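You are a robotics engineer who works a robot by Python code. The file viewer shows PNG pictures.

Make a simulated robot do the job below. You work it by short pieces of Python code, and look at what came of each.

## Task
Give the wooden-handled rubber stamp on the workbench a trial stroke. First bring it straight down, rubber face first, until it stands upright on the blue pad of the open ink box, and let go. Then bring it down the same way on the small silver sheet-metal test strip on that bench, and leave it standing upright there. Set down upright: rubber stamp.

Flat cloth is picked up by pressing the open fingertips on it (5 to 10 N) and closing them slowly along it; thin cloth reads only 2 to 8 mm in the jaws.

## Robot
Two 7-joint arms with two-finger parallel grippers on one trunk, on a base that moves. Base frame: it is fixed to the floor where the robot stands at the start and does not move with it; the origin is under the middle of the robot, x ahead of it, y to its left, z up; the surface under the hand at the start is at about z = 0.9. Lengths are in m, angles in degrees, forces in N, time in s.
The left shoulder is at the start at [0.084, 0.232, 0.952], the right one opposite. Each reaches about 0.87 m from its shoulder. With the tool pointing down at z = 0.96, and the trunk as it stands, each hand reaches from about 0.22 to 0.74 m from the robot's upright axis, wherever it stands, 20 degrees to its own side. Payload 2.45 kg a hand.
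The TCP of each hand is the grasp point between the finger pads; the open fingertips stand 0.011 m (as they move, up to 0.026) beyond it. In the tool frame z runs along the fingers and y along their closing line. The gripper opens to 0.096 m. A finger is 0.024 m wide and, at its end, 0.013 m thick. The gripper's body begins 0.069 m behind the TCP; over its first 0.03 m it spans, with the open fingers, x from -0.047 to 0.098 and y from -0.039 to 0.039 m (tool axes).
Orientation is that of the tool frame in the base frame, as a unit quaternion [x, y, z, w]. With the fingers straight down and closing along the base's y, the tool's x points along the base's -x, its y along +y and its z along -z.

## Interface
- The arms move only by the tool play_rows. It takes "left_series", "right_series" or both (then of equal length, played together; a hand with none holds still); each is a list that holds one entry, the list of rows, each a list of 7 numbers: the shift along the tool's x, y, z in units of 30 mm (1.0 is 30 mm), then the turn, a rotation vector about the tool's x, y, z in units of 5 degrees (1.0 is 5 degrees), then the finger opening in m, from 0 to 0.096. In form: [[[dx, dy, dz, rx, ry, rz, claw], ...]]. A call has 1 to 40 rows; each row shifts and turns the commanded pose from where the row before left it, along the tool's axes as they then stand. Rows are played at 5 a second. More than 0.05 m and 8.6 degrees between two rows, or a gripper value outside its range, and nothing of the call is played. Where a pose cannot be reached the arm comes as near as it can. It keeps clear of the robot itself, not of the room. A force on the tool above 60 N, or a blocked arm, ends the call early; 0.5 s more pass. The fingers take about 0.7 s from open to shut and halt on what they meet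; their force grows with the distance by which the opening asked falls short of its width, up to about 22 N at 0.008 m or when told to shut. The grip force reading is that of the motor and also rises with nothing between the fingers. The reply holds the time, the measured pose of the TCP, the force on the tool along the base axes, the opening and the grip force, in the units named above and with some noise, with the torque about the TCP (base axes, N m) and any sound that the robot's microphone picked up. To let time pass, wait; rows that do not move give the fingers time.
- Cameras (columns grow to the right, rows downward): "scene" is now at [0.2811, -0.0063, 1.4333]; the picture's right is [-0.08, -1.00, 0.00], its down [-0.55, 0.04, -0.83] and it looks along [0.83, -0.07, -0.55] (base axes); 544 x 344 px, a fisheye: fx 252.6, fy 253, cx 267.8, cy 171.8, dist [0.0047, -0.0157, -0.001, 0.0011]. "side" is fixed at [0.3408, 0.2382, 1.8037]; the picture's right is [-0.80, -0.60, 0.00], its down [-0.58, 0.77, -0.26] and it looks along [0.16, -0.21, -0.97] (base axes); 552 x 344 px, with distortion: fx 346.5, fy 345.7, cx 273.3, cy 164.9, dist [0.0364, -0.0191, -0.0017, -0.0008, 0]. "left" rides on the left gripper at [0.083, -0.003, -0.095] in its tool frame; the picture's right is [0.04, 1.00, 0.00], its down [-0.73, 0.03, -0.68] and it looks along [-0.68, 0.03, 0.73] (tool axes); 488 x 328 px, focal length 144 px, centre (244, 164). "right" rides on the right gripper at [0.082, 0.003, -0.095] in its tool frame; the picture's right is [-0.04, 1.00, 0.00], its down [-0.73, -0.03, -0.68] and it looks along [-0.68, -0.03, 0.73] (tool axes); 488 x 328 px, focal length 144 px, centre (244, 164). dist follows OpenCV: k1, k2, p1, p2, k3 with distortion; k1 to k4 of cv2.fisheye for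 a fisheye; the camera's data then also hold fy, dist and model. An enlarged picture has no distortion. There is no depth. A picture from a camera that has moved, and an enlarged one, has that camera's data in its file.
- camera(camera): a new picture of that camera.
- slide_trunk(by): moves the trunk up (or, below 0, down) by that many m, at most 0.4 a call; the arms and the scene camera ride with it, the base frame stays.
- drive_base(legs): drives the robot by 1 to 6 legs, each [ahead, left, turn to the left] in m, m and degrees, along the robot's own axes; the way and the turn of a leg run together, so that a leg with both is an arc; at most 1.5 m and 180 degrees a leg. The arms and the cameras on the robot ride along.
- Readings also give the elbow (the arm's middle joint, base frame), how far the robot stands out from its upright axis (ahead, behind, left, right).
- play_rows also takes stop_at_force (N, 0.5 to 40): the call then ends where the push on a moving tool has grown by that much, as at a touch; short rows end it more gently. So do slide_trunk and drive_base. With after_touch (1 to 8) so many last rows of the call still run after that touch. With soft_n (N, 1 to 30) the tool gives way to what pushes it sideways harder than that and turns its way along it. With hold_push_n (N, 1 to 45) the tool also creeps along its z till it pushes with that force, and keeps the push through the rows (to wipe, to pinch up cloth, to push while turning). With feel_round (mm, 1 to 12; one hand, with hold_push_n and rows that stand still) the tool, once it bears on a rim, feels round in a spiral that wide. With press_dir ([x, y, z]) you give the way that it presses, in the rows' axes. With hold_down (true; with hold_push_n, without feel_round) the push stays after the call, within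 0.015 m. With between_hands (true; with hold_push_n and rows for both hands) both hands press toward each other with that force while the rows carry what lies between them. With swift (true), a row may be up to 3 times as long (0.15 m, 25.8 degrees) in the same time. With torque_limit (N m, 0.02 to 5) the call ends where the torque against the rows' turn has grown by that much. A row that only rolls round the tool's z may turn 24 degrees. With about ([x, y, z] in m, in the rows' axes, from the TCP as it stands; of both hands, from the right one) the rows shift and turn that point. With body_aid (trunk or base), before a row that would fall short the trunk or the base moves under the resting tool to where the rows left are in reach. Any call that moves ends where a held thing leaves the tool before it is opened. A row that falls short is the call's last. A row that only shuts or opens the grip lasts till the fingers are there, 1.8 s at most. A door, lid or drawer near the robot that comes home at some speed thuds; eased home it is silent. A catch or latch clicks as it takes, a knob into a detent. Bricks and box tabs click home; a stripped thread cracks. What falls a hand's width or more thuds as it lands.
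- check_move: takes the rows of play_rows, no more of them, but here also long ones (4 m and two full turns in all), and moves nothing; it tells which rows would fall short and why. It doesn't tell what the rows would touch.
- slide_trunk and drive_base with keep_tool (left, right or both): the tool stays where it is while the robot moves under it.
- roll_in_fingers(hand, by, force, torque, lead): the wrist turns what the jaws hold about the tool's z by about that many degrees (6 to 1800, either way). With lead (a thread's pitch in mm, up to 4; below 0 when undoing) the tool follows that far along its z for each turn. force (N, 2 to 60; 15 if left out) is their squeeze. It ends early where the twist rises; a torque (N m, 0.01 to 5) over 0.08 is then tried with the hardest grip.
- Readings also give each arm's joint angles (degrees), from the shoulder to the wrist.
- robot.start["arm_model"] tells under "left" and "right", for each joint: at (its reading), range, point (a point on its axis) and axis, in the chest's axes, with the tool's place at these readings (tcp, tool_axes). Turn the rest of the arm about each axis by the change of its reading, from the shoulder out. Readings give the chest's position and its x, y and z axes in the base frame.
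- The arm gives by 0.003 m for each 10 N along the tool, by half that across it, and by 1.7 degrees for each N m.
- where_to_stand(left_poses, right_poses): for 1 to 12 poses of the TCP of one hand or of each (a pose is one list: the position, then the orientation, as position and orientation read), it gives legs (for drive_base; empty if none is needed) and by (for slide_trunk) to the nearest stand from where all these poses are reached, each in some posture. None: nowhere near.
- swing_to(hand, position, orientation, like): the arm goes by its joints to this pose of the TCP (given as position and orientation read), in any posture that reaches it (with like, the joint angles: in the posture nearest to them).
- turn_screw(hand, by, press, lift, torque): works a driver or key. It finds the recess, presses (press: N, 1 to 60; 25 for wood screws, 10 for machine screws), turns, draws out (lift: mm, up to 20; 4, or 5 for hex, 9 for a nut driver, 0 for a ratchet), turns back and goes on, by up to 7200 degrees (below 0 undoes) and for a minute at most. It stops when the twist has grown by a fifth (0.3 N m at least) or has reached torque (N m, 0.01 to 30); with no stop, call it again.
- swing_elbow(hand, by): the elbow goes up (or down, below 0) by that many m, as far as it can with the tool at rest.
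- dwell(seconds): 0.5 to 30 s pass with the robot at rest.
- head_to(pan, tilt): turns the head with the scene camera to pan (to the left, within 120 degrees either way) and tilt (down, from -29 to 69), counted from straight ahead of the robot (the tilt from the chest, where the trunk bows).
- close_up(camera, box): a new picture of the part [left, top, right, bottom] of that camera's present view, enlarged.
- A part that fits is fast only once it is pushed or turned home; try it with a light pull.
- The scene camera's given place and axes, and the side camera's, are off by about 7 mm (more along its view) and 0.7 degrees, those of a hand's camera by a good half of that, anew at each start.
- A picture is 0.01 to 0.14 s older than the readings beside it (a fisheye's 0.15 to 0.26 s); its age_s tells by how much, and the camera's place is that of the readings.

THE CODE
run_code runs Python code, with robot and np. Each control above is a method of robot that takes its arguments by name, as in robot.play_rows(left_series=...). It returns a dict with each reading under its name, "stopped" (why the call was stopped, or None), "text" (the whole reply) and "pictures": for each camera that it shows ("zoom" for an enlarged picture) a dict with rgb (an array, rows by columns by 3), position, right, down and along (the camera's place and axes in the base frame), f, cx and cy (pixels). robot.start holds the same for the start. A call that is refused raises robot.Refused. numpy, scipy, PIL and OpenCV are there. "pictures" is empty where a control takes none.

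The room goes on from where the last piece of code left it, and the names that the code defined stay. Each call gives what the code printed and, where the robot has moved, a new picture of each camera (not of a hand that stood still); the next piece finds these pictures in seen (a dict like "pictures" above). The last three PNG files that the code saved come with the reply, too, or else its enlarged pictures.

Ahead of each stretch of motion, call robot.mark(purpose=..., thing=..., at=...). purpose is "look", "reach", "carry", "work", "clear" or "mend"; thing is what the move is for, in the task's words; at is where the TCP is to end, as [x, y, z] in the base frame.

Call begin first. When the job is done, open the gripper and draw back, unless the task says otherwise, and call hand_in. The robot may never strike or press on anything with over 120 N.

Request:
begin()

```text
The code runs in /workdir/runs/start0.
t: 0.0
left_position: [0.3771, 0.2516, 1.1051]
left_orientation: [0.001, 1.0, -0.001, -0.001]
left_force: [0.7, 0.5, -0.2]
left_ft_torque: [-0.01, 0.01, 0.01]
left_grip_width: 0.0961
left_gripper_force: 0.2
left_joint angles: [168.1, 50.2, -101.1, 102.1, -43.4, 115.3, -121.0]
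left_elbow: [0.2112, 0.4771, 1.158]
right_position: [0.4407, -0.1077, 1.1073]
right_orientation: [0.001, 1.0, -0.001, -0.001]
right_force: [-0.2, 0.4, -0.7]
right_ft_torque: [-0.01, -0.02, -0.01]
right_grip_width: 0.0961
right_gripper_force: 0.1
right_joint angles: [149.3, 27.5, -82.5, 87.4, -51.7, 115.2, -108.8]
right_elbow: [0.3222, -0.3647, 1.1673]
trunk travel left (down, up): [-0.125, 0.442]
robot x, y, heading: [0.0004, 0.0005, -0.1]
stands out: [0.487, 0.275, 0.552, 0.435]
chest position: [0.0702, 0.0014, 0.956]
chest axes: [[0.9489, -0.0003, -0.3156], [0.0, 1.0, -0.0009], [0.3156, 0.0009, 0.9489]]
head pan, tilt: [-4.6, 33.1]
at 0 s; pictures: scene, right, left, side
```

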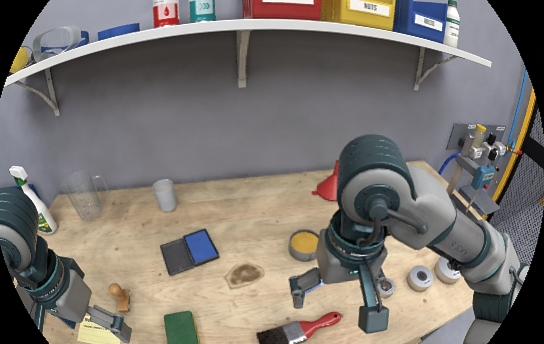

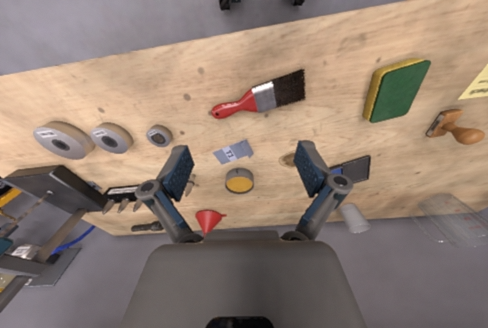

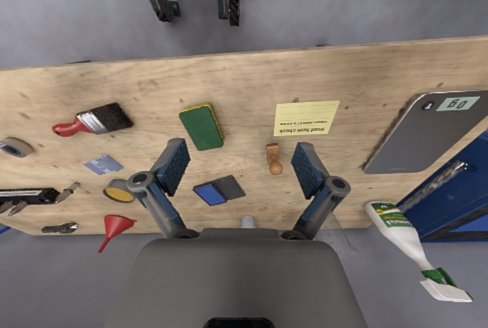

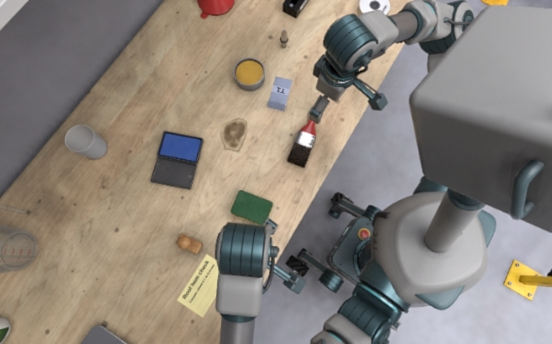

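```python
import json
from PIL import Image
for k,v in robot.start.items():
    if k not in ('pictures',): print(k, str(v)[:1800])
for k,v in robot.start['pictures'].items():
    print(k, {a:b for a,b in v.items() if a!='rgb'})
Z={}
def zoom(cam, box, name):
    r=robot.close_up(camera=cam, box=box)
    p=r['pictures']['zoom']; Z[name]=p
    Image.fromarray(p['rgb']).save(name+'.png')
    print(name, p['rgb'].shape, {a:b for a,b in p.items() if a!='rgb'})
    return p
zoom('side',[160,215,220,270],'s_stamp')
zoom('scene',[90,270,150,325],'c_stamp')
zoom('left',[250,130,305,185],'l_stamp')
```

```text
stopped None
text t: 0.0
left_position: [0.3771, 0.2516, 1.1051]
left_orientation: [0.001, 1.0, -0.001, -0.001]
left_force: [0.7, 0.5, -0.2]
left_ft_torque: [-0.01, 0.01, 0.01]
left_grip_width: 0.0961
left_gripper_force: 0.2
left_joint angles: [168.1, 50.2, -101.1, 102.1, -43.4, 115.3, -121.0]
left_elbow: [0.2112, 0.4771, 1.158]
right_position: [0.4407, -0.1077, 1.1073]
right_orientation: [0.001, 1.0, -0.001, -0.001]
right_force: [-0.2, 0.4, -0.7]
right_ft_torque: [-0.01, -0.02, -0.01]
right_grip_width: 0.0961
right_gripper_force: 0.1
right_joint angles: [149.3, 27.5, -82.5, 87.4, -51.7, 115.2, -108.8]
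right_elbow: [0.3222, -0.3647, 1.1673]
trunk travel left (down, up): [-0.125, 0.442]
robot x, y, heading: [0.0004, 0.0005, -0.1]
stands out: [0.487, 0.275, 0.552, 0.435]
chest position: [0.0702, 0.0014, 0.956]
chest axes: [[0.9489, -0.0003, -0.3156], [0.0, 1.0, -0.0009], [0.3156, 0.0009, 0.9489]]
head pan, tilt: [-4.6, 33.1]
t 0.0
left_position [0.3771, 0.2516, 1.1051]
left_orientation [0.001, 1.0, -0.001, -0.001]
left_force [0.7, 0.5, -0.2]
left_ft_torque [-0.01, 0.01, 0.01]
left_grip_width 0.0961
left_gripper_force 0.2
left_joint angles [168.1, 50.2, -101.1, 102.1, -43.4, 115.3, -121.0]
left_elbow [0.2112, 0.4771, 1.158]
right_position [0.4407, -0.1077, 1.1073]
right_orientation [0.001, 1.0, -0.001, -0.001]
right_force [-0.2, 0.4, -0.7]
right_ft_torque [-0.01, -0.02, -0.01]
right_grip_width 0.0961
right_gripper_force 0.1
right_joint angles [149.3, 27.5, -82.5, 87.4, -51.7, 115.2, -108.8]
right_elbow [0.3222, -0.3647, 1.1673]
trunk travel left (down, up) [-0.125, 0.442]
robot x, y, heading [0.0004, 0.0005, -0.1]
stands out [0.487, 0.275, 0.552, 0.435]
chest position [0.0702, 0.0014, 0.956]
chest axes [[0.9489, -0.0003, -0.3156], [0.0, 1.0, -0.0009], [0.3156, 0.0009, 0.9489]]
head pan, tilt [-4.6, 33.1]
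arm_model {'left': {'at': [168.14, 50.21, -101.06, 102.07, -43.39, 115.29, -120.97], 'range': [[-66.0, 170.0], [-23.0, 147.0], [-147.0, 147.0], [2.0, 144.0], [-164.0, 164.0], [-115.0, 115.0], [-172.0, 172.0]], 'point': [[0.0149, 0.1605, 0.0002], [0.0149, 0.2315, 0.0003], [0.0281, 0.3105, 0.0649], [0.0692, 0.4759, 0.237], [0.1061, 0.4161, 0.3161], [0.1719, 0.2491, 0.4353], [0.1894, 0.2492, 0.3831]], 'axis': [[0.0003, -1.0, -0.0009], [-0.9797, -0.0005, 0.2007], [-0.1282, -0.7679, -0.6276], [0.9318, 0.1234, -0.3413], [-0.3051, 0.7753, -0.553], [0.812, 0.5152, 0.2742], [-0.3194, -0.0009, 0.9476]], 'slides': [False, False, False, False, False, False, False], 'tcp': [0.2379, 0.2493, 0.2395], 'tool_axes': [[-0.9476, -0.0006, -0.3194], [-0.0008, 1.0, 0.0006], [0.3194, 0.0009, -0.9476]]}, 'right': {'at': [149.25, 27.54, -82.53, 87.36, -51.67, 115.16, -108.79], 'range': [[-66.0, 170.0], [-23.0, 147.0], [-147.0, 147.0], [2.0, 144.0], [-164.0, 164.0], [-115.0, 115.0], [-172.0, 172.0]], 'point': [[0.015, -0.1623, -0.0001], [0.015, -0.2333, -0.0002], [0.0613, -0.281, 0.0785], [0.173, -0.3654, 0.2761], [0.2007, -0.2939, 0.349], [0.231, -0.1094, 0.456], [0.2486, -0.1094, 0.4038]], 'axis': [[0.0003, -1.0, -0.0009], [0.862, 0.0007, -0.5069], [0.4496, -0.463, 0.7639], [-0.8851, -0.116, 0.4507], [0.1406, 0.8565, 0.4967], [-0.8969, 0.3226, -0.3024], [0.3197, 0.0006, -0.9475]], 'slides': [False, False, False, False, False, False, False], 'tcp': [0.2971, -0.1093, 0.2602], 'tool_axes': [[-0.9475, 0.0005, -0.3197], [0.0003, 1.0, 0.0008], [0.3197, 0.0006, -0.9475]]}}
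scene {'position': array([ 0.2811, -0.0063,  1.4333]), 'right': array([-0.0794, -0.9968,  0.0013]), 'down': array([-0.5491,  0.0426, -0.8347]), 'along': array([ 0.832 , -0.067 , -0.5508]), 'f': 252.6, 'cx': 267.8, 'cy': 171.8, 'fy': 253.0, 'dist': array([ 0.0047, -0.0157, -0.001 ,  0.0011]), 'model': 'fisheye', 'age_s': 0.181}
right {'position': array([ 0.3557, -0.1031,  1.2015]), 'right': array([ 3.980e-02,  9.992e-01, -7.000e-04]), 'down': array([ 0.7338, -0.0288,  0.6787]), 'along': array([ 0.6781, -0.0275, -0.7344]), 'f': 144.2, 'cx': 244.0, 'cy': 164.0, 'age_s': 0.048}
left {'position': array([0.2957, 0.2478, 1.2005]), 'right': array([-3.900e-02,  9.993e-01, -9.000e-04]), 'down': array([0.7345, 0.0293, 0.6779]), 'along': array([ 0.6774,  0.0259, -0.7352]), 'f': 144.2, 'cx': 244.0, 'cy': 164.0, 'age_s': 0.024}
side {'position': array([0.3408, 0.2382, 1.8037]), 'right': array([-0.8024, -0.5968,  0.    ]), 'down': array([-0.576 ,  0.7744, -0.2618]), 'along': array([ 0.1563, -0.2101, -0.9651]), 'f': 346.5, 'cx': 273.3, 'cy': 164.9, 'fy': 345.7, 'dist': array([ 0.0364, -0.0191, -0.0017, -0.0008,  0.    ]), 'model': 'radial', 'age_s': 0.049}
s_stamp (347, 552, 3) {'position': array([0.3408, 0.2382, 1.8037]), 'right': array([-0.8024, -0.5968,  0.    ]), 'down': array([-0.576 ,  0.7744, -0.2618]), 'along': array([ 0.1563, -0.2101, -0.9651]), 'f': 2182.6, 'cx': 798.5, 'cy': -315.7, 'age_s': 0.049}
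c_stamp (544, 544, 3) {'position': array([ 0.2811, -0.0063,  1.4333]), 'right': array([-0.0794, -0.9968,  0.0013]), 'down': array([-0.5491,  0.0426, -0.8347]), 'along': array([ 0.832 , -0.067 , -0.5508]), 'f': 1097.8, 'cx': 1129.6, 'cy': -457.9, 'age_s': 0.181}
l_stamp (328, 488, 3) {'position': array([0.2957, 0.2478, 1.2005]), 'right': array([-3.900e-02,  9.993e-01, -9.000e-04]), 'down': array([0.7345, 0.0293, 0.6779]), 'along': array([ 0.6774,  0.0259, -0.7352]), 'f': 859.7, 'cx': 44.2, 'cy': 202.8, 'age_s': 0.024}
at 0 s; pictures: s_stamp.png, c_stamp.png, l_stamp.png
```

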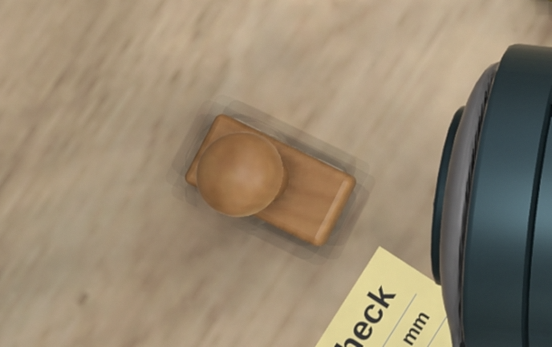

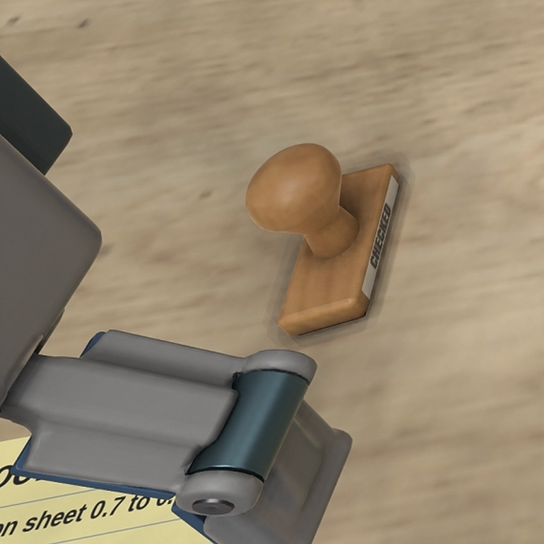

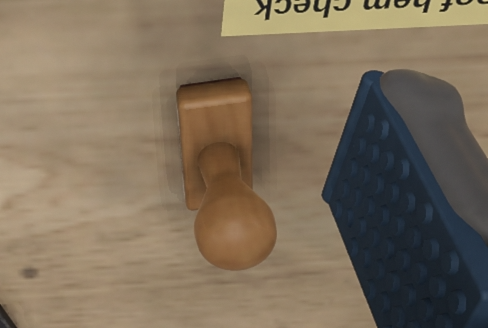

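```python
zoom('side',[140,125,220,195],'s_pad')
zoom('side',[250,65,310,120],'s_strip')
zoom('right',[205,125,265,175],'r_strip')
```

```text
s_pad (347, 552, 3) {'position': array([0.3408, 0.2382, 1.8037]), 'right': array([-0.8024, -0.5968,  0.    ]), 'down': array([-0.576 ,  0.7744, -0.2618]), 'along': array([ 0.1563, -0.2101, -0.9651]), 'f': 1713.8, 'cx': 735.2, 'cy': 197.2, 'age_s': 0.049}
s_strip (347, 552, 3) {'position': array([0.3408, 0.2382, 1.8037]), 'right': array([-0.8024, -0.5968,  0.    ]), 'down': array([-0.576 ,  0.7744, -0.2618]), 'along': array([ 0.1563, -0.2101, -0.9651]), 'f': 2192.7, 'cx': 233.5, 'cy': 630.7, 'age_s': 0.049}
r_strip (328, 488, 3) {'position': array([ 0.3557, -0.1031,  1.2015]), 'right': array([ 3.980e-02,  9.992e-01, -7.000e-04]), 'down': array([ 0.7338, -0.0288,  0.6787]), 'along': array([ 0.6781, -0.0275, -0.7344]), 'f': 945.6, 'cx': 303.0, 'cy': 255.8, 'age_s': 0.048}
at 0 s; pictures: s_pad.png, s_strip.png, r_strip.png
```

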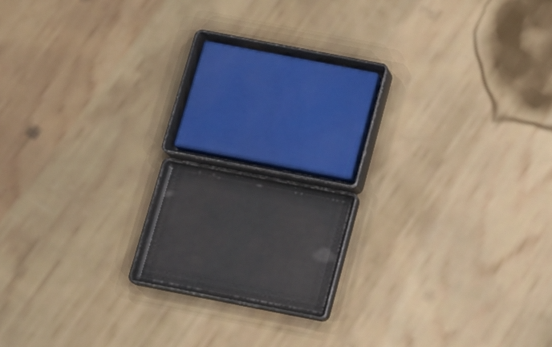

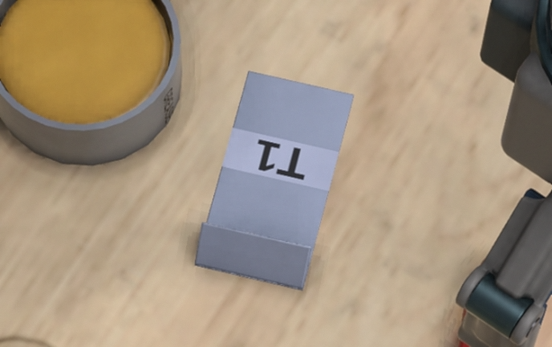

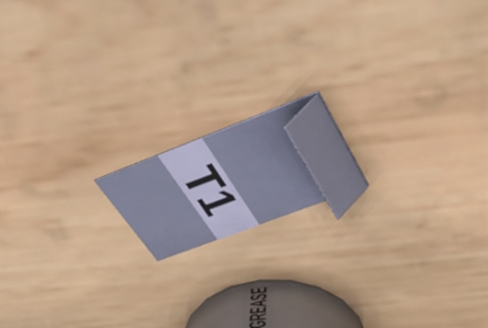

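```python
zoom('scene',[155,220,230,285],'c_pad')
zoom('left',[185,165,255,215],'l_pad')
zoom('right',[415,95,488,155],'r_stamp')
```

```text
c_pad (544, 544, 3) {'position': array([ 0.2811, -0.0063,  1.4333]), 'right': array([-0.0794, -0.9968,  0.0013]), 'down': array([-0.5491,  0.0426, -0.8347]), 'along': array([ 0.832 , -0.067 , -0.5508]), 'f': 1488.8, 'cx': 770.9, 'cy': -259.0, 'age_s': 0.181}
l_pad (328, 488, 3) {'position': array([0.2957, 0.2478, 1.2005]), 'right': array([-3.900e-02,  9.993e-01, -9.000e-04]), 'down': array([0.7345, 0.0293, 0.6779]), 'along': array([ 0.6774,  0.0259, -0.7352]), 'f': 945.6, 'cx': 401.4, 'cy': -6.6, 'age_s': 0.024}
r_stamp (328, 488, 3) {'position': array([ 0.3557, -0.1031,  1.2015]), 'right': array([ 3.980e-02,  9.992e-01, -7.000e-04]), 'down': array([ 0.7338, -0.0288,  0.6787]), 'along': array([ 0.6781, -0.0275, -0.7344]), 'f': 788.0, 'cx': -845.9, 'cy': 377.2, 'age_s': 0.048}
at 0 s; pictures: c_pad.png, l_pad.png, r_stamp.png
```

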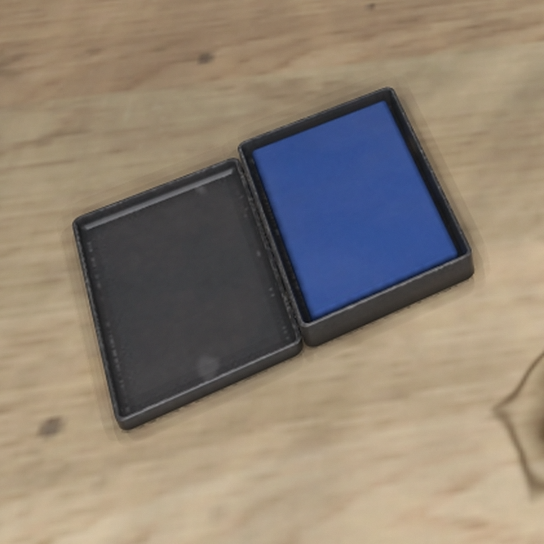

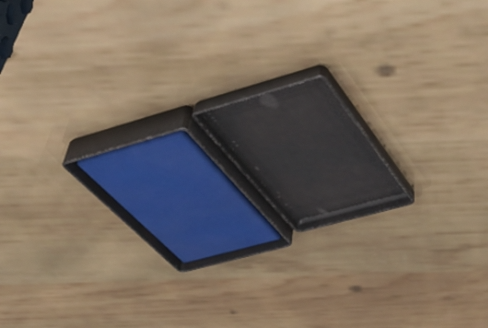

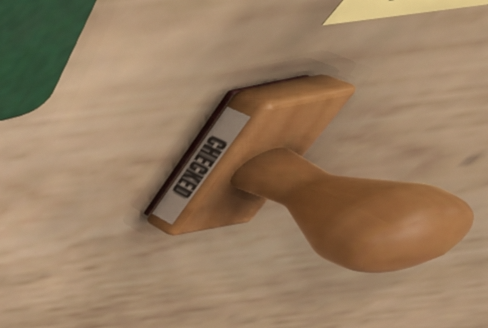

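```python
def ray(p,u,v):
    d=p['right']*(u-p['cx'])/p['f']+p['down']*(v-p['cy'])/p.get('fy',p['f'])+p['along']
    return np.array(p['position']), d/np.linalg.norm(d)
def tri(*obs):
    A=np.zeros((3,3));b=np.zeros(3);R=[]
    for n,u,v in obs:
        o,d=ray(Z[n],u,v); M=np.eye(3)-np.outer(d,d); A+=M;b+=M@o;R.append((o,M))
    x=np.linalg.solve(A,b)
    return x.round(4),[round(float(np.linalg.norm(M@(x-o))),4) for o,M in R]
def onz(n,u,v,z):
    o,d=ray(Z[n],u,v); return (o+d*(z-o[2])/d[2]).round(4)
def proj(n,X):
    p=Z[n] if isinstance(n,str) else n; d=np.array(X)-p['position']
    return np.array([p['cx']+p['f']*d@p['right']/(d@p['along']),p['cy']+p['f']*d@p['down']/(d@p['along'])]).round(1)
print('strip')
print(tri(('s_strip',248,71),('r_strip',158,261)))
print(tri(('s_strip',354,95),('r_strip',94,180)))
print(tri(('s_strip',304,290),('r_strip',319,93)))
print(tri(('s_strip',195,265),('r_strip',368,184)))
print(tri(('s_strip',202,224),('r_strip',337,220)))
print(tri(('s_strip',311,248),('r_strip',284,127)))
print('pad')
print(tri(('s_pad',205,41),('c_pad',385,100)))
print(tri(('s_pad',199,31),('c_pad',391,88),('l_pad',181,270)))
print(tri(('s_pad',387,66),('c_pad',470,252),('l_pad',64,165)))
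print(tri(('s_pad',357,186),('c_pad',307,325),('l_pad',185,129)))
print(tri(('s_pad',164,150),('c_pad',240,146),('l_pad',290,243)))
print('knob')
print(tri(('s_stamp',240,175),('c_stamp',294,188),('l_stamp',235,229)))
print(tri(('s_stamp',240,175),('c_stamp',294,188),('l_stamp',235,229),('r_stamp',395,225)))
zoom('left',[260,80,488,230],'l_rest')
zoom('right',[0,100,240,260],'r_rest')
zoom('side',[200,0,420,140],'s_rest')
```

```text
strip
(array([ 0.6438, -0.1803,  0.8903]), [0.0001, 0.0001])
(array([ 0.5976, -0.2005,  0.8889]), [0.0001, 0.0001])
(array([ 0.5571, -0.1057,  0.8924]), [0.0009, 0.0009])
(array([ 0.6041, -0.0867,  0.8904]), [0.0011, 0.0011])
(array([ 0.6097, -0.0997,  0.9057]), [0.0004, 0.0004])
(array([ 0.5637, -0.1194,  0.9046]), [0.0008, 0.0008])
pad
(array([0.7843, 0.1408, 0.901 ]), [0.0069, 0.0069])
(array([0.7885, 0.1386, 0.9059]), [0.007, 0.0069, 0.0012])
(array([0.6903, 0.0921, 0.9072]), [0.0069, 0.0066, 0.0004])
(array([0.6612, 0.1553, 0.9049]), [0.0074, 0.0073, 0.0011])
(array([0.7587, 0.2026, 0.9051]), [0.0071, 0.007, 0.0014])
knob
(array([0.542 , 0.3341, 0.9446]), [0.0066, 0.0075, 0.0026])
(array([0.5331, 0.3313, 0.956 ]), [0.0035, 0.0128, 0.0018, 0.0091])
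l_rest (328, 488, 3) {'position': array([0.2957, 0.2478, 1.2005]), 'right': array([-3.900e-02,  9.993e-01, -9.000e-04]), 'down': array([0.7345, 0.0293, 0.6779]), 'along': array([ 0.6774,  0.0259, -0.7352]), 'f': 308.5, 'cx': -34.2, 'cy': 183.3, 'age_s': 0.024}
r_rest (328, 488, 3) {'position': array([ 0.3557, -0.1031,  1.2015]), 'right': array([ 3.980e-02,  9.992e-01, -7.000e-04]), 'down': array([ 0.7338, -0.0288,  0.6787]), 'along': array([ 0.6781, -0.0275, -0.7344]), 'f': 293.1, 'cx': 496.1, 'cy': 131.5, 'age_s': 0.048}
s_rest (347, 552, 3) {'position': array([0.3408, 0.2382, 1.8037]), 'right': array([-0.8024, -0.5968,  0.    ]), 'down': array([-0.576 ,  0.7744, -0.2618]), 'along': array([ 0.1563, -0.2101, -0.9651]), 'f': 864.1, 'cx': 185.1, 'cy': 408.2, 'age_s': 0.049}
at 0 s; pictures: l_rest.png, r_rest.png, s_rest.png
```

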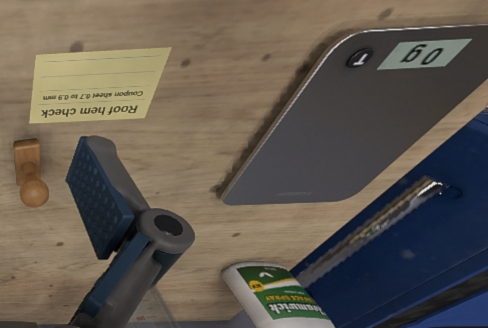

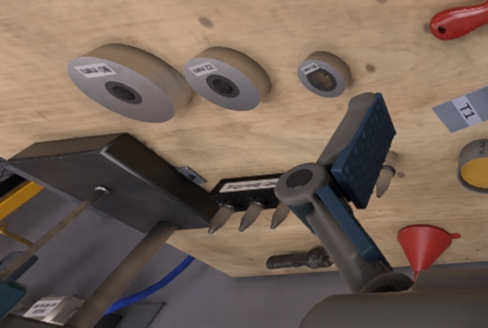

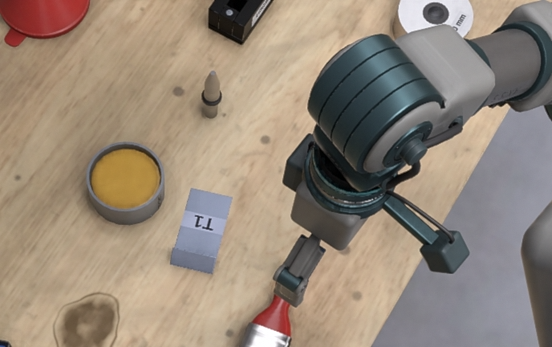

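```python
zoom('right',[75,165,135,210],'r_x')
zoom('side',[270,0,400,60],'s_x')
zoom('scene',[340,150,544,344],'c_x')
```

```text
r_x (328, 488, 3) {'position': array([ 0.3557, -0.1031,  1.2015]), 'right': array([ 3.980e-02,  9.992e-01, -7.000e-04]), 'down': array([ 0.7338, -0.0288,  0.6787]), 'along': array([ 0.6781, -0.0275, -0.7344]), 'f': 1050.7, 'cx': 1257.2, 'cy': -7.3, 'age_s': 0.048}
s_x (347, 552, 3) {'position': array([0.3408, 0.2382, 1.8037]), 'right': array([-0.8024, -0.5968,  0.    ]), 'down': array([-0.576 ,  0.7744, -0.2618]), 'along': array([ 0.1563, -0.2101, -0.9651]), 'f': 1481.4, 'cx': 13.9, 'cy': 745.9, 'age_s': 0.049}
c_x (544, 544, 3) {'position': array([ 0.2811, -0.0063,  1.4333]), 'right': array([-0.0794, -0.9968,  0.0013]), 'down': array([-0.5491,  0.0426, -0.8347]), 'along': array([ 0.832 , -0.067 , -0.5508]), 'f': 236.0, 'cx': 37.8, 'cy': 37.8, 'age_s': 0.181}
at 0 s; pictures: r_x.png, s_x.png, c_x.png
```

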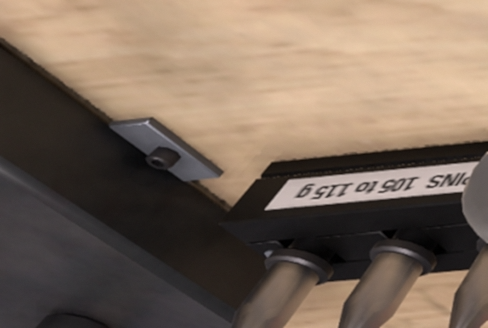

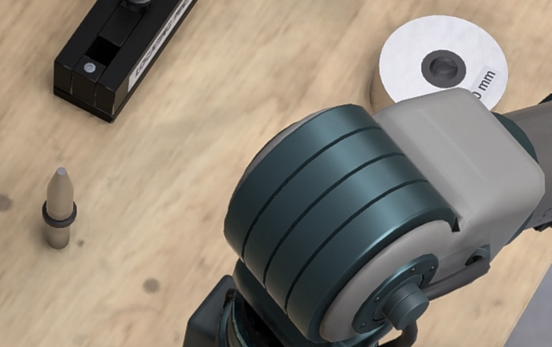

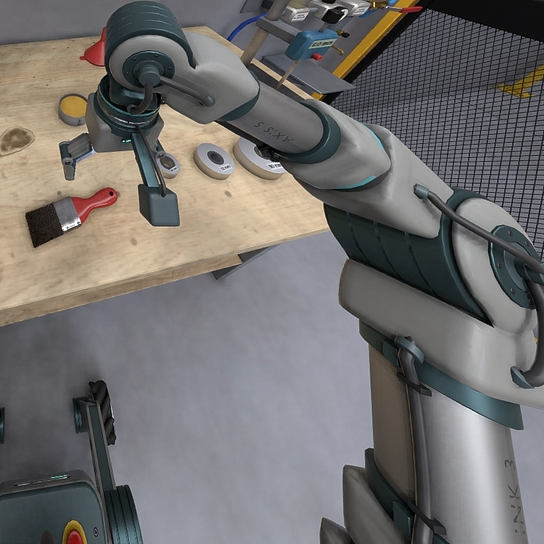

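```python
zoom('side',[165,245,235,325],'s_paper')
zoom('left',[265,90,350,145],'l_paper')
zoom('left',[70,140,140,190],'l_strip')
```

```text
s_paper (347, 552, 3) {'position': array([0.3408, 0.2382, 1.8037]), 'right': array([-0.8024, -0.5968,  0.    ]), 'down': array([-0.576 ,  0.7744, -0.2618]), 'along': array([ 0.1563, -0.2101, -0.9651]), 'f': 1507.0, 'cx': 593.1, 'cy': -348.1, 'age_s': 0.049}
l_paper (328, 488, 3) {'position': array([0.2957, 0.2478, 1.2005]), 'right': array([-3.900e-02,  9.993e-01, -9.000e-04]), 'down': array([0.7345, 0.0293, 0.6779]), 'along': array([ 0.6774,  0.0259, -0.7352]), 'f': 827.6, 'cx': -120.6, 'cy': 431.0, 'age_s': 0.024}
l_strip (328, 488, 3) {'position': array([0.2957, 0.2478, 1.2005]), 'right': array([-3.900e-02,  9.993e-01, -9.000e-04]), 'down': array([0.7345, 0.0293, 0.6779]), 'along': array([ 0.6774,  0.0259, -0.7352]), 'f': 945.6, 'cx': 1155.8, 'cy': 157.4, 'age_s': 0.024}
at 0 s; pictures: s_paper.png, l_paper.png, l_strip.png
```

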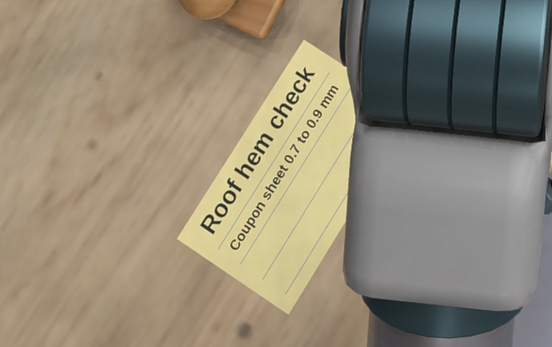

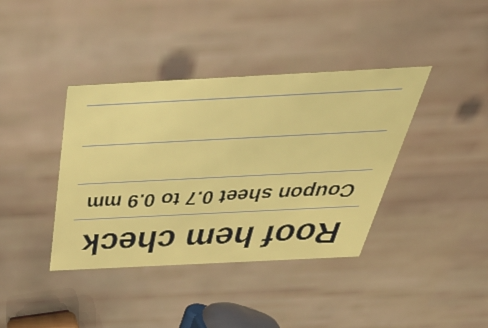

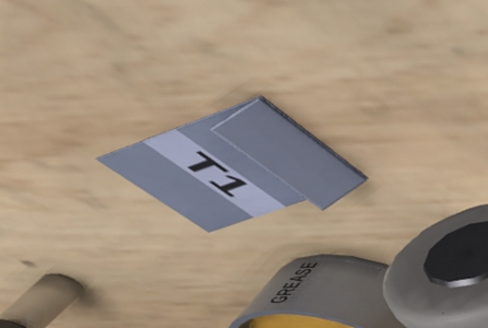

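```python
zoom('side',[275,115,335,175],'s_brush')
zoom('right',[235,60,320,120],'r_brush')
zoom('left',[60,92,140,145],'l_brush')
```

```text
s_brush (347, 552, 3) {'position': array([0.3408, 0.2382, 1.8037]), 'right': array([-0.8024, -0.5968,  0.    ]), 'down': array([-0.576 ,  0.7744, -0.2618]), 'along': array([ 0.1563, -0.2101, -0.9651]), 'f': 2000.3, 'cx': 93.2, 'cy': 288.1, 'age_s': 0.049}
r_brush (328, 488, 3) {'position': array([ 0.3557, -0.1031,  1.2015]), 'right': array([ 3.980e-02,  9.992e-01, -7.000e-04]), 'down': array([ 0.7338, -0.0288,  0.6787]), 'along': array([ 0.6781, -0.0275, -0.7344]), 'f': 788.0, 'cx': 60.9, 'cy': 568.5, 'age_s': 0.048}
l_brush (328, 488, 3) {'position': array([0.2957, 0.2478, 1.2005]), 'right': array([-3.900e-02,  9.993e-01, -9.000e-04]), 'down': array([0.7345, 0.0293, 0.6779]), 'along': array([ 0.6774,  0.0259, -0.7352]), 'f': 879.3, 'cx': 1122.4, 'cy': 441.6, 'age_s': 0.024}
at 0 s; pictures: s_brush.png, r_brush.png, l_brush.png
```

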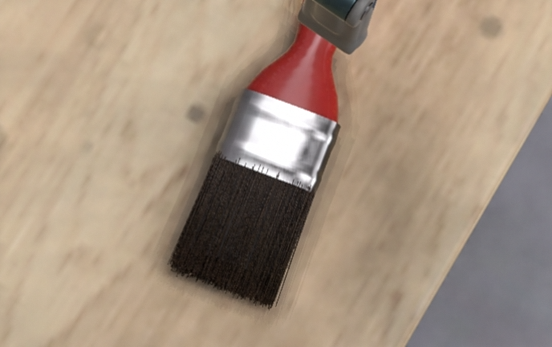

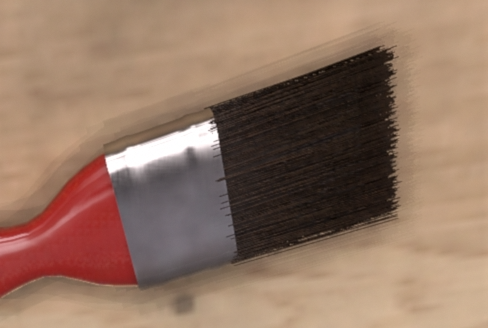

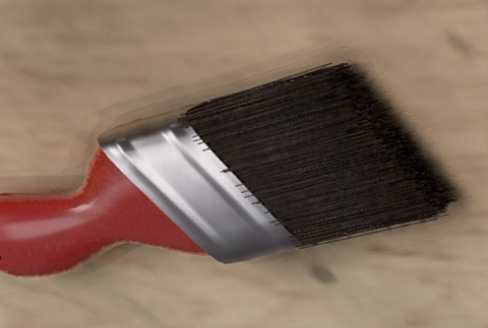

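```python
zoom('right',[320,140,385,195],'r_pad')
zoom('left',[140,120,350,240],'l_fing')
zoom('scene',[250,295,350,344],'c_brush')
```

```text
r_pad (328, 488, 3) {'position': array([ 0.3557, -0.1031,  1.2015]), 'right': array([ 3.980e-02,  9.992e-01, -7.000e-04]), 'down': array([ 0.7338, -0.0288,  0.6787]), 'along': array([ 0.6781, -0.0275, -0.7344]), 'f': 859.7, 'cx': -403.1, 'cy': 143.1, 'age_s': 0.048}
l_fing (328, 488, 3) {'position': array([0.2957, 0.2478, 1.2005]), 'right': array([-3.900e-02,  9.993e-01, -9.000e-04]), 'down': array([0.7345, 0.0293, 0.6779]), 'along': array([ 0.6774,  0.0259, -0.7352]), 'f': 335.0, 'cx': 241.7, 'cy': 126.8, 'age_s': 0.024}
c_brush (544, 544, 3) {'position': array([ 0.2811, -0.0063,  1.4333]), 'right': array([-0.0794, -0.9968,  0.0013]), 'down': array([-0.5491,  0.0426, -0.8347]), 'along': array([ 0.832 , -0.067 , -0.5508]), 'f': 1107.1, 'cx': 93.2, 'cy': -492.9, 'age_s': 0.181}
at 0 s; pictures: r_pad.png, l_fing.png, c_brush.png
```

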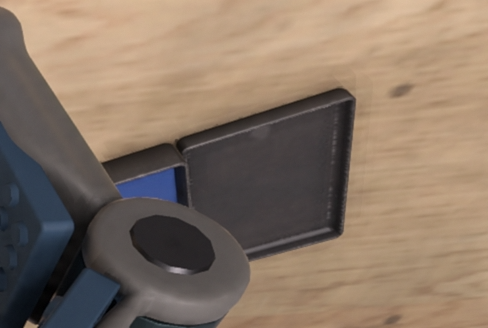

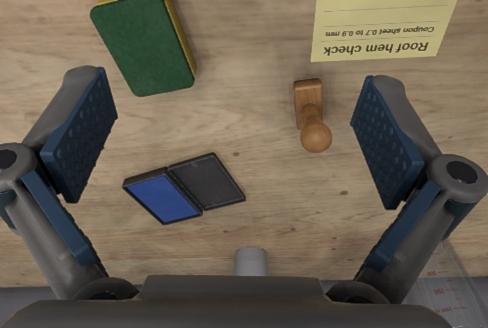

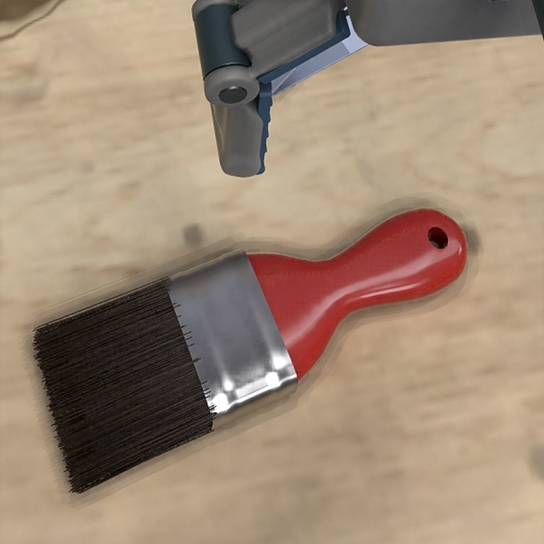

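```python
from scipy.optimize import least_squares
from scipy.spatial.transform import Rotation as Rot
PTS={
 'st1':([('s_strip',248,71),('r_strip',158,261),('l_strip',210,232)],0.001),
 'st2':([('s_strip',354,95),('r_strip',94,180),('l_strip',96,159)],0.001),
 'st3':([('s_strip',304,290),('r_strip',319,93),('l_strip',261,96)],None),
 'st4':([('s_strip',195,265),('r_strip',368,184),('l_strip',368,178)],None),
 'st5':([('s_strip',202,224),('r_strip',337,220),('l_strip',323,210)],None),
 'st6':([('s_strip',311,248),('r_strip',284,127),('l_strip',210,129)],None),
 'p1':([('s_pad',199,31),('c_pad',391,88),('l_pad',181,270)],None),
 'p2':([('s_pad',387,66),('c_pad',470,252),('l_pad',64,165)],None),
 'p3':([('s_pad',357,186),('c_pad',307,325),('l_pad',185,129),('r_pad',185,165)],None),
 'p4':([('s_pad',164,150),('c_pad',240,146),('l_pad',290,243)],None),
 'b1':([('s_pad',205,41),('c_pad',385,100)],None),
 'k1':([('s_pad',32,131),('c_pad',204,58),('l_pad',357,289),('r_pad',393,320)],0),
 'k2':([('c_pad',50,427),('l_pad',386,70),('l_stamp',30,272),('r_pad',401,91)],0),
 'k3':([('s_brush',196,113),('r_brush',184,303),('l_brush',321,273),('c_brush',193,234)],0),
 'pa1':([('s_paper',304,40),('s_stamp',380,246),('l_paper',50,270),('l_stamp',221,36),('r_stamp',323,25)],0),
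 'pa2':([('s_paper',177,239),('l_paper',359,256)],0),
 'pa3':([('s_paper',289,315),('l_paper',432,66)],0),
 'k4':([('s_paper',244,330),('l_paper',469,108)],0),
}
def camkey(n): return n.split('_')[0]
def adj(p,c):
    # c: 3 shift, 3 rotvec in camera axes
    B=np.array([p['right'],p['down'],p['along']]).T
    B2=B@Rot.from_rotvec(c[3:]).as_matrix()
    q=dict(p); q['position']=np.array(p['position'])+B@c[:3]; q['right'],q['down'],q['along']=B2.T
    return q
def pr(p,X):
    d=np.array(X)-p['position']; w=d@p['along']
    return np.array([p['cx']+p['f']*d@p['right']/w,p['cy']+p['f']*d@p['down']/w])
def BA(PTS,verbose=True):
    cams=['s','c','l','r']; names=list(PTS)
    x0=np.concatenate([np.zeros(24),[0.89]]+[tri(*PTS[n][0])[0] for n in names])
    def res(x):
        C={c:x[6*i:6*i+6] for i,c in enumerate(cams)}; zt=x[24]; r=[]
        for c in cams:
            k=1 if c in 'sc' else .55
            r+=list(C[c][:3]/(np.array([.004,.004,.006])*k))+list(C[c][3:]/(np.radians(.4)*k))
        for j,n in enumerate(names):
            X=x[25+3*j:28+3*j]
            for nm,u,v in PTS[n][0]:
                r+=list((pr(adj(Z[nm],C[camkey(nm)]),X)-[u+.5,v+.5])/1.5)
            if PTS[n][1] is not None: r.append((X[2]-zt-PTS[n][1])/.0003)
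        return np.array(r)
    s=least_squares(res,x0,loss='soft_l1',f_scale=2,x_scale=0.001)
    x=s.x; C={c:x[6*i:6*i+6] for i,c in enumerate(cams)}
    cov=np.linalg.inv(s.jac.T@s.jac); sd=np.sqrt(np.diag(cov))
    P={n:x[25+3*j:28+3*j] for j,n in enumerate(names)}
    if verbose:
        print('cost',s.cost,'table',x[24],sd[24])
        for c in cams: print(c,(C[c][:3]*1000).round(1),np.degrees(C[c][3:]).round(2))
        for j,n in enumerate(names): print(n,P[n].round(4),sd[25+3*j:28+3*j].round(4),[ (pr(adj(Z[nm],C[camkey(nm)]),P[n])-[u+.5,v+.5]).round(0).tolist() for nm,u,v in PTS[n][0]])
    return C,P,x[24]
C,P,zt=BA(PTS)
```

```text
cost 294.79306966640115 table 0.899822945289556 0.0034802739753880376
s [-0.6  0.6  1. ] [ 0.07  0.33 -0.2 ]
c [ -3.8   1.9 -10.7] [-0.32 -0.51 -0.01]
l [-0.5  0.1  1.7] [ 0.13  0.   -0.07]
r [-0.9  0.7 -0.1] [-0.18 -0.03  0.22]
st1 [ 0.6368 -0.1786  0.9008] [0.0035 0.0027 0.0035] [[0.0, 0.0], [1.0, 0.0], [-0.0, 1.0]]
st2 [ 0.5909 -0.1979  0.9008] [0.0032 0.0028 0.0035] [[0.0, -0.0], [0.0, 0.0], [-0.0, -0.0]]
st3 [ 0.5525 -0.1058  0.9012] [0.0029 0.0022 0.0035] [[-1.0, 0.0], [-0.0, -1.0], [-0.0, 1.0]]
st4 [ 0.5983 -0.0872  0.9002] [0.0032 0.0022 0.0035] [[0.0, -0.0], [0.0, 0.0], [0.0, -0.0]]
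st5 [ 0.6038 -0.1     0.9151] [0.0032 0.0022 0.0034] [[1.0, -1.0], [1.0, -1.0], [0.0, 0.0]]
st6 [ 0.558  -0.1189  0.9154] [0.0029 0.0023 0.0034] [[0.0, -0.0], [0.0, 0.0], [0.0, -0.0]]
p1 [0.774  0.1425 0.9143] [0.0044 0.002  0.0037] [[-0.0, 0.0], [-0.0, -0.0], [-0.0, -0.0]]
p2 [0.678  0.0966 0.9155] [0.0036 0.0018 0.0036] [[-1.0, 0.0], [-0.0, -0.0], [-1.0, -1.0]]
p3 [0.6478 0.1585 0.9157] [0.0034 0.0019 0.0034] [[-1.0, -1.0], [-2.0, -0.0], [-2.0, -0.0], [-0.0, -1.0]]
p4 [0.7431 0.2051 0.9151] [0.0041 0.0021 0.0037] [[0.0, -0.0], [0.0, -0.0], [1.0, -0.0]]
b1 [0.7684 0.1447 0.9123] [0.0045 0.0021 0.0041] [[0.0, 0.0], [0.0, -0.0]]
k1 [0.8141 0.2415 0.8999] [0.0047 0.0024 0.0035] [[0.0, 3.0], [-0.0, 1.0], [1.0, -1.0], [-198.0, 16.0]]
k2 [0.621  0.2528 0.8997] [0.0033 0.0022 0.0035] [[2.0, -0.0], [-0.0, 0.0], [0.0, 1.0], [2.0, -0.0]]
k3 [ 0.4952 -0.0606  0.8999] [0.0026 0.002  0.0035] [[1.0, 1.0], [-1.0, 1.0], [1.0, 1.0], [1.0, 1.0]]
pa1 [0.4781 0.3254 0.8998] [0.0025 0.0025 0.0035] [[-0.0, -0.0], [-0.0, -0.0], [-0.0, 0.0], [0.0, -0.0], [0.0, -0.0]]
pa2 [0.4661 0.4512 0.8998] [0.0026 0.0033 0.0035] [[-0.0, -0.0], [0.0, -0.0]]
pa3 [0.3908 0.444  0.8998] [0.0023 0.0033 0.0035] [[-0.0, -1.0], [0.0, -0.0]]
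k4 [0.405  0.4648 0.8998] [0.0024 0.0034 0.0035] [[1.0, 0.0], [0.0, 1.0]]
at 0 s; pictures: none, as the robot has not moved
```

```python
PTS['k1']=([('s_pad',32,131),('c_pad',204,58),('l_pad',357,289)],0)
C,P,zt=BA(PTS,False); print(zt,{c:((C[c][:3]*1000).round(1),np.degrees(C[c][3:]).round(2)) for c in C})
def A(n): return adj(Z[n],C[camkey(n)])
def onz2(n,u,v,z):
    o,d=ray(A(n),u+.5,v+.5); return (o+d*(z-o[2])/d[2])
def tri2(*obs):
    M_=np.zeros((3,3));b=np.zeros(3);R=[]
    for n,u,v in obs:
        o,d=ray(A(n),u+.5,v+.5); M=np.eye(3)-np.outer(d,d); M_+=M;b+=M@o;R.append((o,M))
    x=np.linalg.solve(M_,b)
    return x.round(4),[round(float(np.linalg.norm(M@(x-o))),4) for o,M in R]
print('knob',tri2(('s_stamp',240,175),('c_stamp',294,188),('l_stamp',235,229),('r_stamp',392,224)))
print('rubber corner near right',tri2(('c_stamp',365,317),('r_stamp',230,90)))
for z in (0.914,0.917):
    cs=[onz2('s_stamp',u,v,z) for u,v in [(219,113),(353,176),(317,245),(184,180)]]
    print(z,np.round(cs,4),np.mean(cs,0), np.linalg.norm(cs[0]-cs[1]),np.linalg.norm(cs[1]-cs[2]), np.degrees(np.arctan2(*(cs[0]-cs[1]+cs[3]-cs[2])[1::-1])))
cs=[onz2('s_pad',u,v,0.912) for u,v in [(205,41),(377,73),(352,179),(175,147)]]
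print('blue',np.round(cs,4),np.mean(cs,0), np.linalg.norm(cs[0]-cs[1]),np.linalg.norm(cs[1]-cs[2]), np.degrees(np.arctan2(*(cs[0]-cs[1]+cs[3]-cs[2])[1::-1])))
print('rim', np.mean([P[k] for k in ('p1','p2','p3','p4')],0))
for k in P: print(k,P[k].round(4))
```

```text
0.8995725421505153 {'s': (array([1.7, 0.4, 0.5]), array([ 0.05,  0.15, -0.1 ])), 'c': (array([ -5.2,   2.5, -11.8]), array([-0.2 , -0.35,  0.03])), 'l': (array([-0.3,  0.2,  1.8]), array([ 0.06,  0.02, -0.01])), 'r': (array([-0.9,  1.2,  0.8]), array([-0.11,  0.04,  0.21]))}
knob (array([0.5278, 0.3313, 0.96  ]), [0.0006, 0.0003, 0.0004, 0.0011])
rubber corner near right (array([0.5026, 0.313 , 0.8998]), [0.0001, 0.0001])
0.914 [[0.5612 0.3232 0.914 ]
 [0.5024 0.3101 0.914 ]
 [0.4968 0.3391 0.914 ]
 [0.5552 0.3514 0.914 ]] [0.52891613 0.33095722 0.914     ] 0.060212841677389155 0.029477091141335794 12.254714523892051
0.917 [[0.5605 0.3229 0.917 ]
 [0.5019 0.3099 0.917 ]
 [0.4963 0.3387 0.917 ]
 [0.5545 0.351  0.917 ]] [0.52827619 0.33064154 0.917     ] 0.06000967195588436 0.029377629760156614 12.254714523892032
blue [[0.7697 0.1448 0.912 ]
 [0.6817 0.1023 0.912 ]
 [0.6537 0.157  0.912 ]
 [0.7423 0.2005 0.912 ]] [0.71187425 0.15115292 0.912     ] 0.09769483422520599 0.06137969980338335 25.97513186262764
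rim [0.71180485 0.15082398 0.914909  ]
st1 [ 0.6371 -0.1783  0.9005]
st2 [ 0.5912 -0.1976  0.9006]
st3 [ 0.5528 -0.1055  0.901 ]
st4 [ 0.5986 -0.0869  0.9001]
st5 [ 0.604  -0.0997  0.915 ]
st6 [ 0.5583 -0.1186  0.9152]
p1 [0.7754 0.1425 0.914 ]
p2 [0.6789 0.0967 0.9152]
p3 [0.6485 0.1588 0.9156]
p4 [0.7445 0.2053 0.9148]
b1 [0.7697 0.1447 0.9121]
k1 [0.8167 0.241  0.8996]
k2 [0.6219 0.2532 0.8995]
k3 [ 0.4955 -0.0603  0.8997]
pa1 [0.4787 0.326  0.8996]
pa2 [0.467  0.4521 0.8996]
pa3 [0.3915 0.4449 0.8996]
k4 [0.4057 0.4657 0.8995]
at 0 s; pictures: none, as the robot has not moved
```

```python
from PIL import ImageDraw
ax=np.array([0.528,0.331])
im=Image.fromarray(Z['r_stamp']['rgb']).resize((976,656),Image.LANCZOS); d=ImageDraw.Draw(im)
p=A('r_stamp')
for z,r in [(0.92,.008),(0.93,.007),(0.94,.010),(0.95,.014),(0.96,.0155),(0.97,.012),(0.975,0.004)]:
    pts=[tuple(2*pr(p,[ax[0]+r*np.cos(t),ax[1]+r*np.sin(t),z])) for t in np.linspace(0,2*np.pi,50)]
    d.line(pts,fill=(0,255,0))
im.save('prof.png')
def Rdown(yaw):  # fingers down, yaw about base z
    return Rot.from_euler('z',yaw,degrees=True)*Rot.from_quat([0,1,0,0])
def pose(p,yaw): return list(map(float,p))+list(map(float,Rdown(yaw).as_quat()))
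def rows_from(p0,R0,poses):
    rows=[];p=np.array(p0,float);R=R0
    for q,Rq,g in poses:
        dp=R.inv().apply(np.array(q)-p)/0.03; dr=np.degrees((R.inv()*Rq).as_rotvec())/5
        rows.append([*map(float,dp),*map(float,dr),float(g)]); p=np.array(q,float);R=Rq
    return rows
S=robot.start
pL=np.array(S['left_position']);RL=Rot.from_quat(S['left_orientation'])
way=[([0.528,0.331,1.02],12),([0.528,0.331,0.958],12),([0.528,0.331,1.01],12),([0.712,0.151,1.02],26),([0.712,0.151,0.97],26),([0.712,0.151,1.03],26),([0.602,-0.15,1.02],-68),([0.602,-0.15,0.958],-68),([0.602,-0.15,1.08],-68)]
r=robot.check_move(left_series=[rows_from(pL,RL,[(q,Rdown(y),0.06) for q,y in way])])
print(r['text'])
print(robot.where_to_stand(left_poses=[pose(q,y) for q,y in way])['text'])
```

```text
left hand would fall short: row 4, 5, 6, 7, 8, 9 (row 4: the arm is stretched; short by 0.037 m and 2.0 degrees; no clear posture reaches the last pose from here; it does with the base 0.071 m ahead and -0.071 to the left and the trunk moved by 0.15; with body_aid the robot looks for a place from which the rows are in reach)
legs: [[0.075, -0.075, 0.0], [0.0, 0.0, -30.0]]
by: 0.0
at 0 s; pictures: scene, side, prof.png
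```

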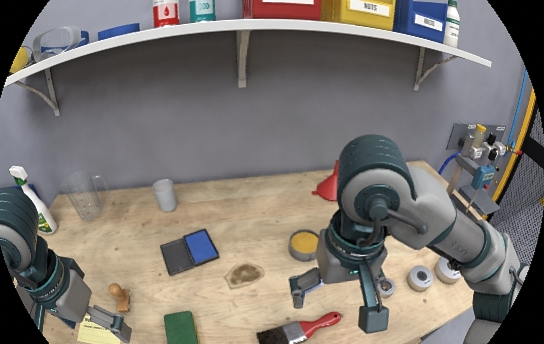

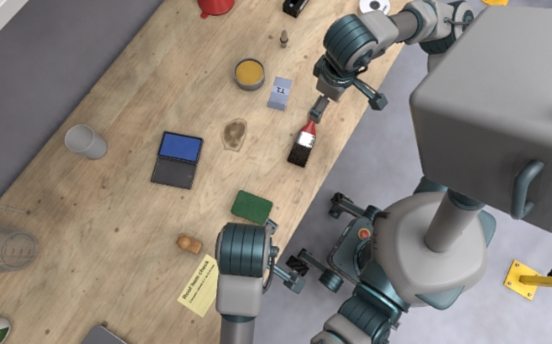

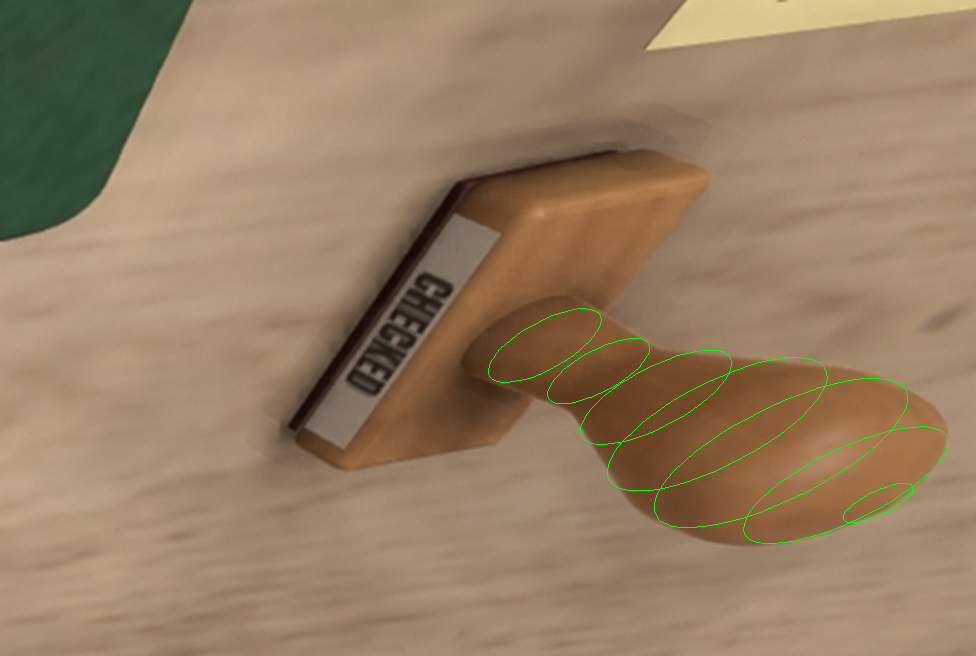

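```python
print('edge',onz2('s_brush',551,93,0.9),onz2('s_brush',405,346,0.9))
print('fixture base',onz2('r_rest',8,160,0.9),onz2('r_rest',128,132,0.9))
def emu(bx,by,th):
    Ri=Rot.from_euler('z',-th,degrees=True)
    f=lambda q:(Ri.apply(np.array(q)-[bx,by,0]))
    w=[([0.528,0.331,1.02],12),([0.528,0.331,0.958],12),([0.528,0.331,1.02],12)]+[(f(q),y-th) for q,y in way[3:]]
    r=robot.check_move(left_series=[rows_from(pL,RL,[(q,Rdown(y),0.06) for q,y in w])])
    print((bx,by,th),'hand after drive',(Ri.inv().apply([0.528,0.331,0])+[bx,by,0]).round(3),'strip in robot frame',f([0.602,-0.15,0]).round(3),r['text'])
emu(0.04,-0.065,-15)
emu(0.06,-0.05,-15)
emu(0.06,-0.03,-20)
emu(0.07,-0.2,0)
```

```text
edge [ 0.36545225 -0.17105896  0.9       ] [ 0.35108802 -0.02562852  0.9       ]
fixture base [ 0.66446364 -0.86647964  0.9       ] [ 0.61594236 -0.63045983  0.9       ]
(0.04, -0.065, -15) hand after drive [0.636 0.118 0.   ] strip in robot frame [0.565 0.063 0.   ] left hand would fall short: row 9 (row 9: joint 6, 7 at its end (1 is at the shoulder); short by 0.062 m and 0.0 degrees; another posture of the arm reaches the last pose; with body_aid the robot looks for a place from which the rows are in reach)
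(0.06, -0.05, -15) hand after drive [0.656 0.133 0.   ] strip in robot frame [0.549 0.044 0.   ] left hand would fall short: row 9 (row 9: joint 6, 7 at its end (1 is at the shoulder); short by 0.021 m and 0.0 degrees; another posture of the arm reaches the last pose; with body_aid the robot looks for a place from which the rows are in reach)
(0.06, -0.03, -20) hand after drive [0.669 0.1   0.   ] strip in robot frame [0.55  0.073 0.   ] every row is in reach
(0.07, -0.2, 0) hand after drive [0.598 0.131 0.   ] strip in robot frame [0.532 0.05  0.   ] left hand would fall short: row 7, 8, 9 (row 7: joint 6, 7 at its end (1 is at the shoulder); short by 0.045 m and 14.0 degrees; another posture of the arm reaches the last pose; with body_aid the robot looks for a place from which the rows are in reach)
at 0 s; pictures: scene, side
```

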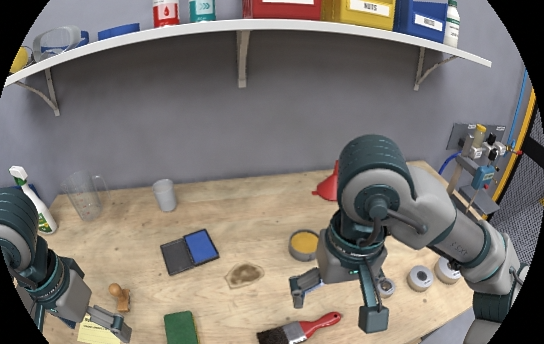

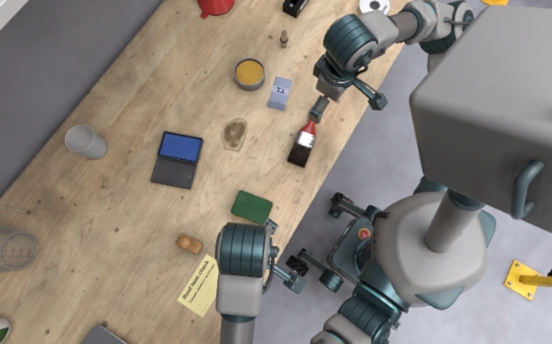

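```python
def emu2(bx,by,th,off):
    Ri=Rot.from_euler('z',-th,degrees=True)
    f=lambda q:(Ri.apply(np.array(q)-[bx,by,0]))
    w=[([0.528,0.331,1.02],12+off),([0.528,0.331,0.958],12+off),([0.528,0.331,1.02],12+off)]+[(f(q),y-th+off) for q,y in way[3:]]
    r=robot.check_move(left_series=[rows_from(pL,RL,[(q,Rdown(y),0.06) for q,y in w])])
    print((bx,by,th,off),r['text'])
for off in (10,20,30):
    emu2(0.04,-0.065,-15,off)
    emu2(0.045,-0.055,-16,off)
```

```text
(0.04, -0.065, -15, 10) every row is in reach
(0.045, -0.055, -16, 10) every row is in reach
(0.04, -0.065, -15, 20) every row is in reach
(0.045, -0.055, -16, 20) every row is in reach
(0.04, -0.065, -15, 30) every row is in reach
(0.045, -0.055, -16, 30) every row is in reach
at 0 s; pictures: scene, side
```

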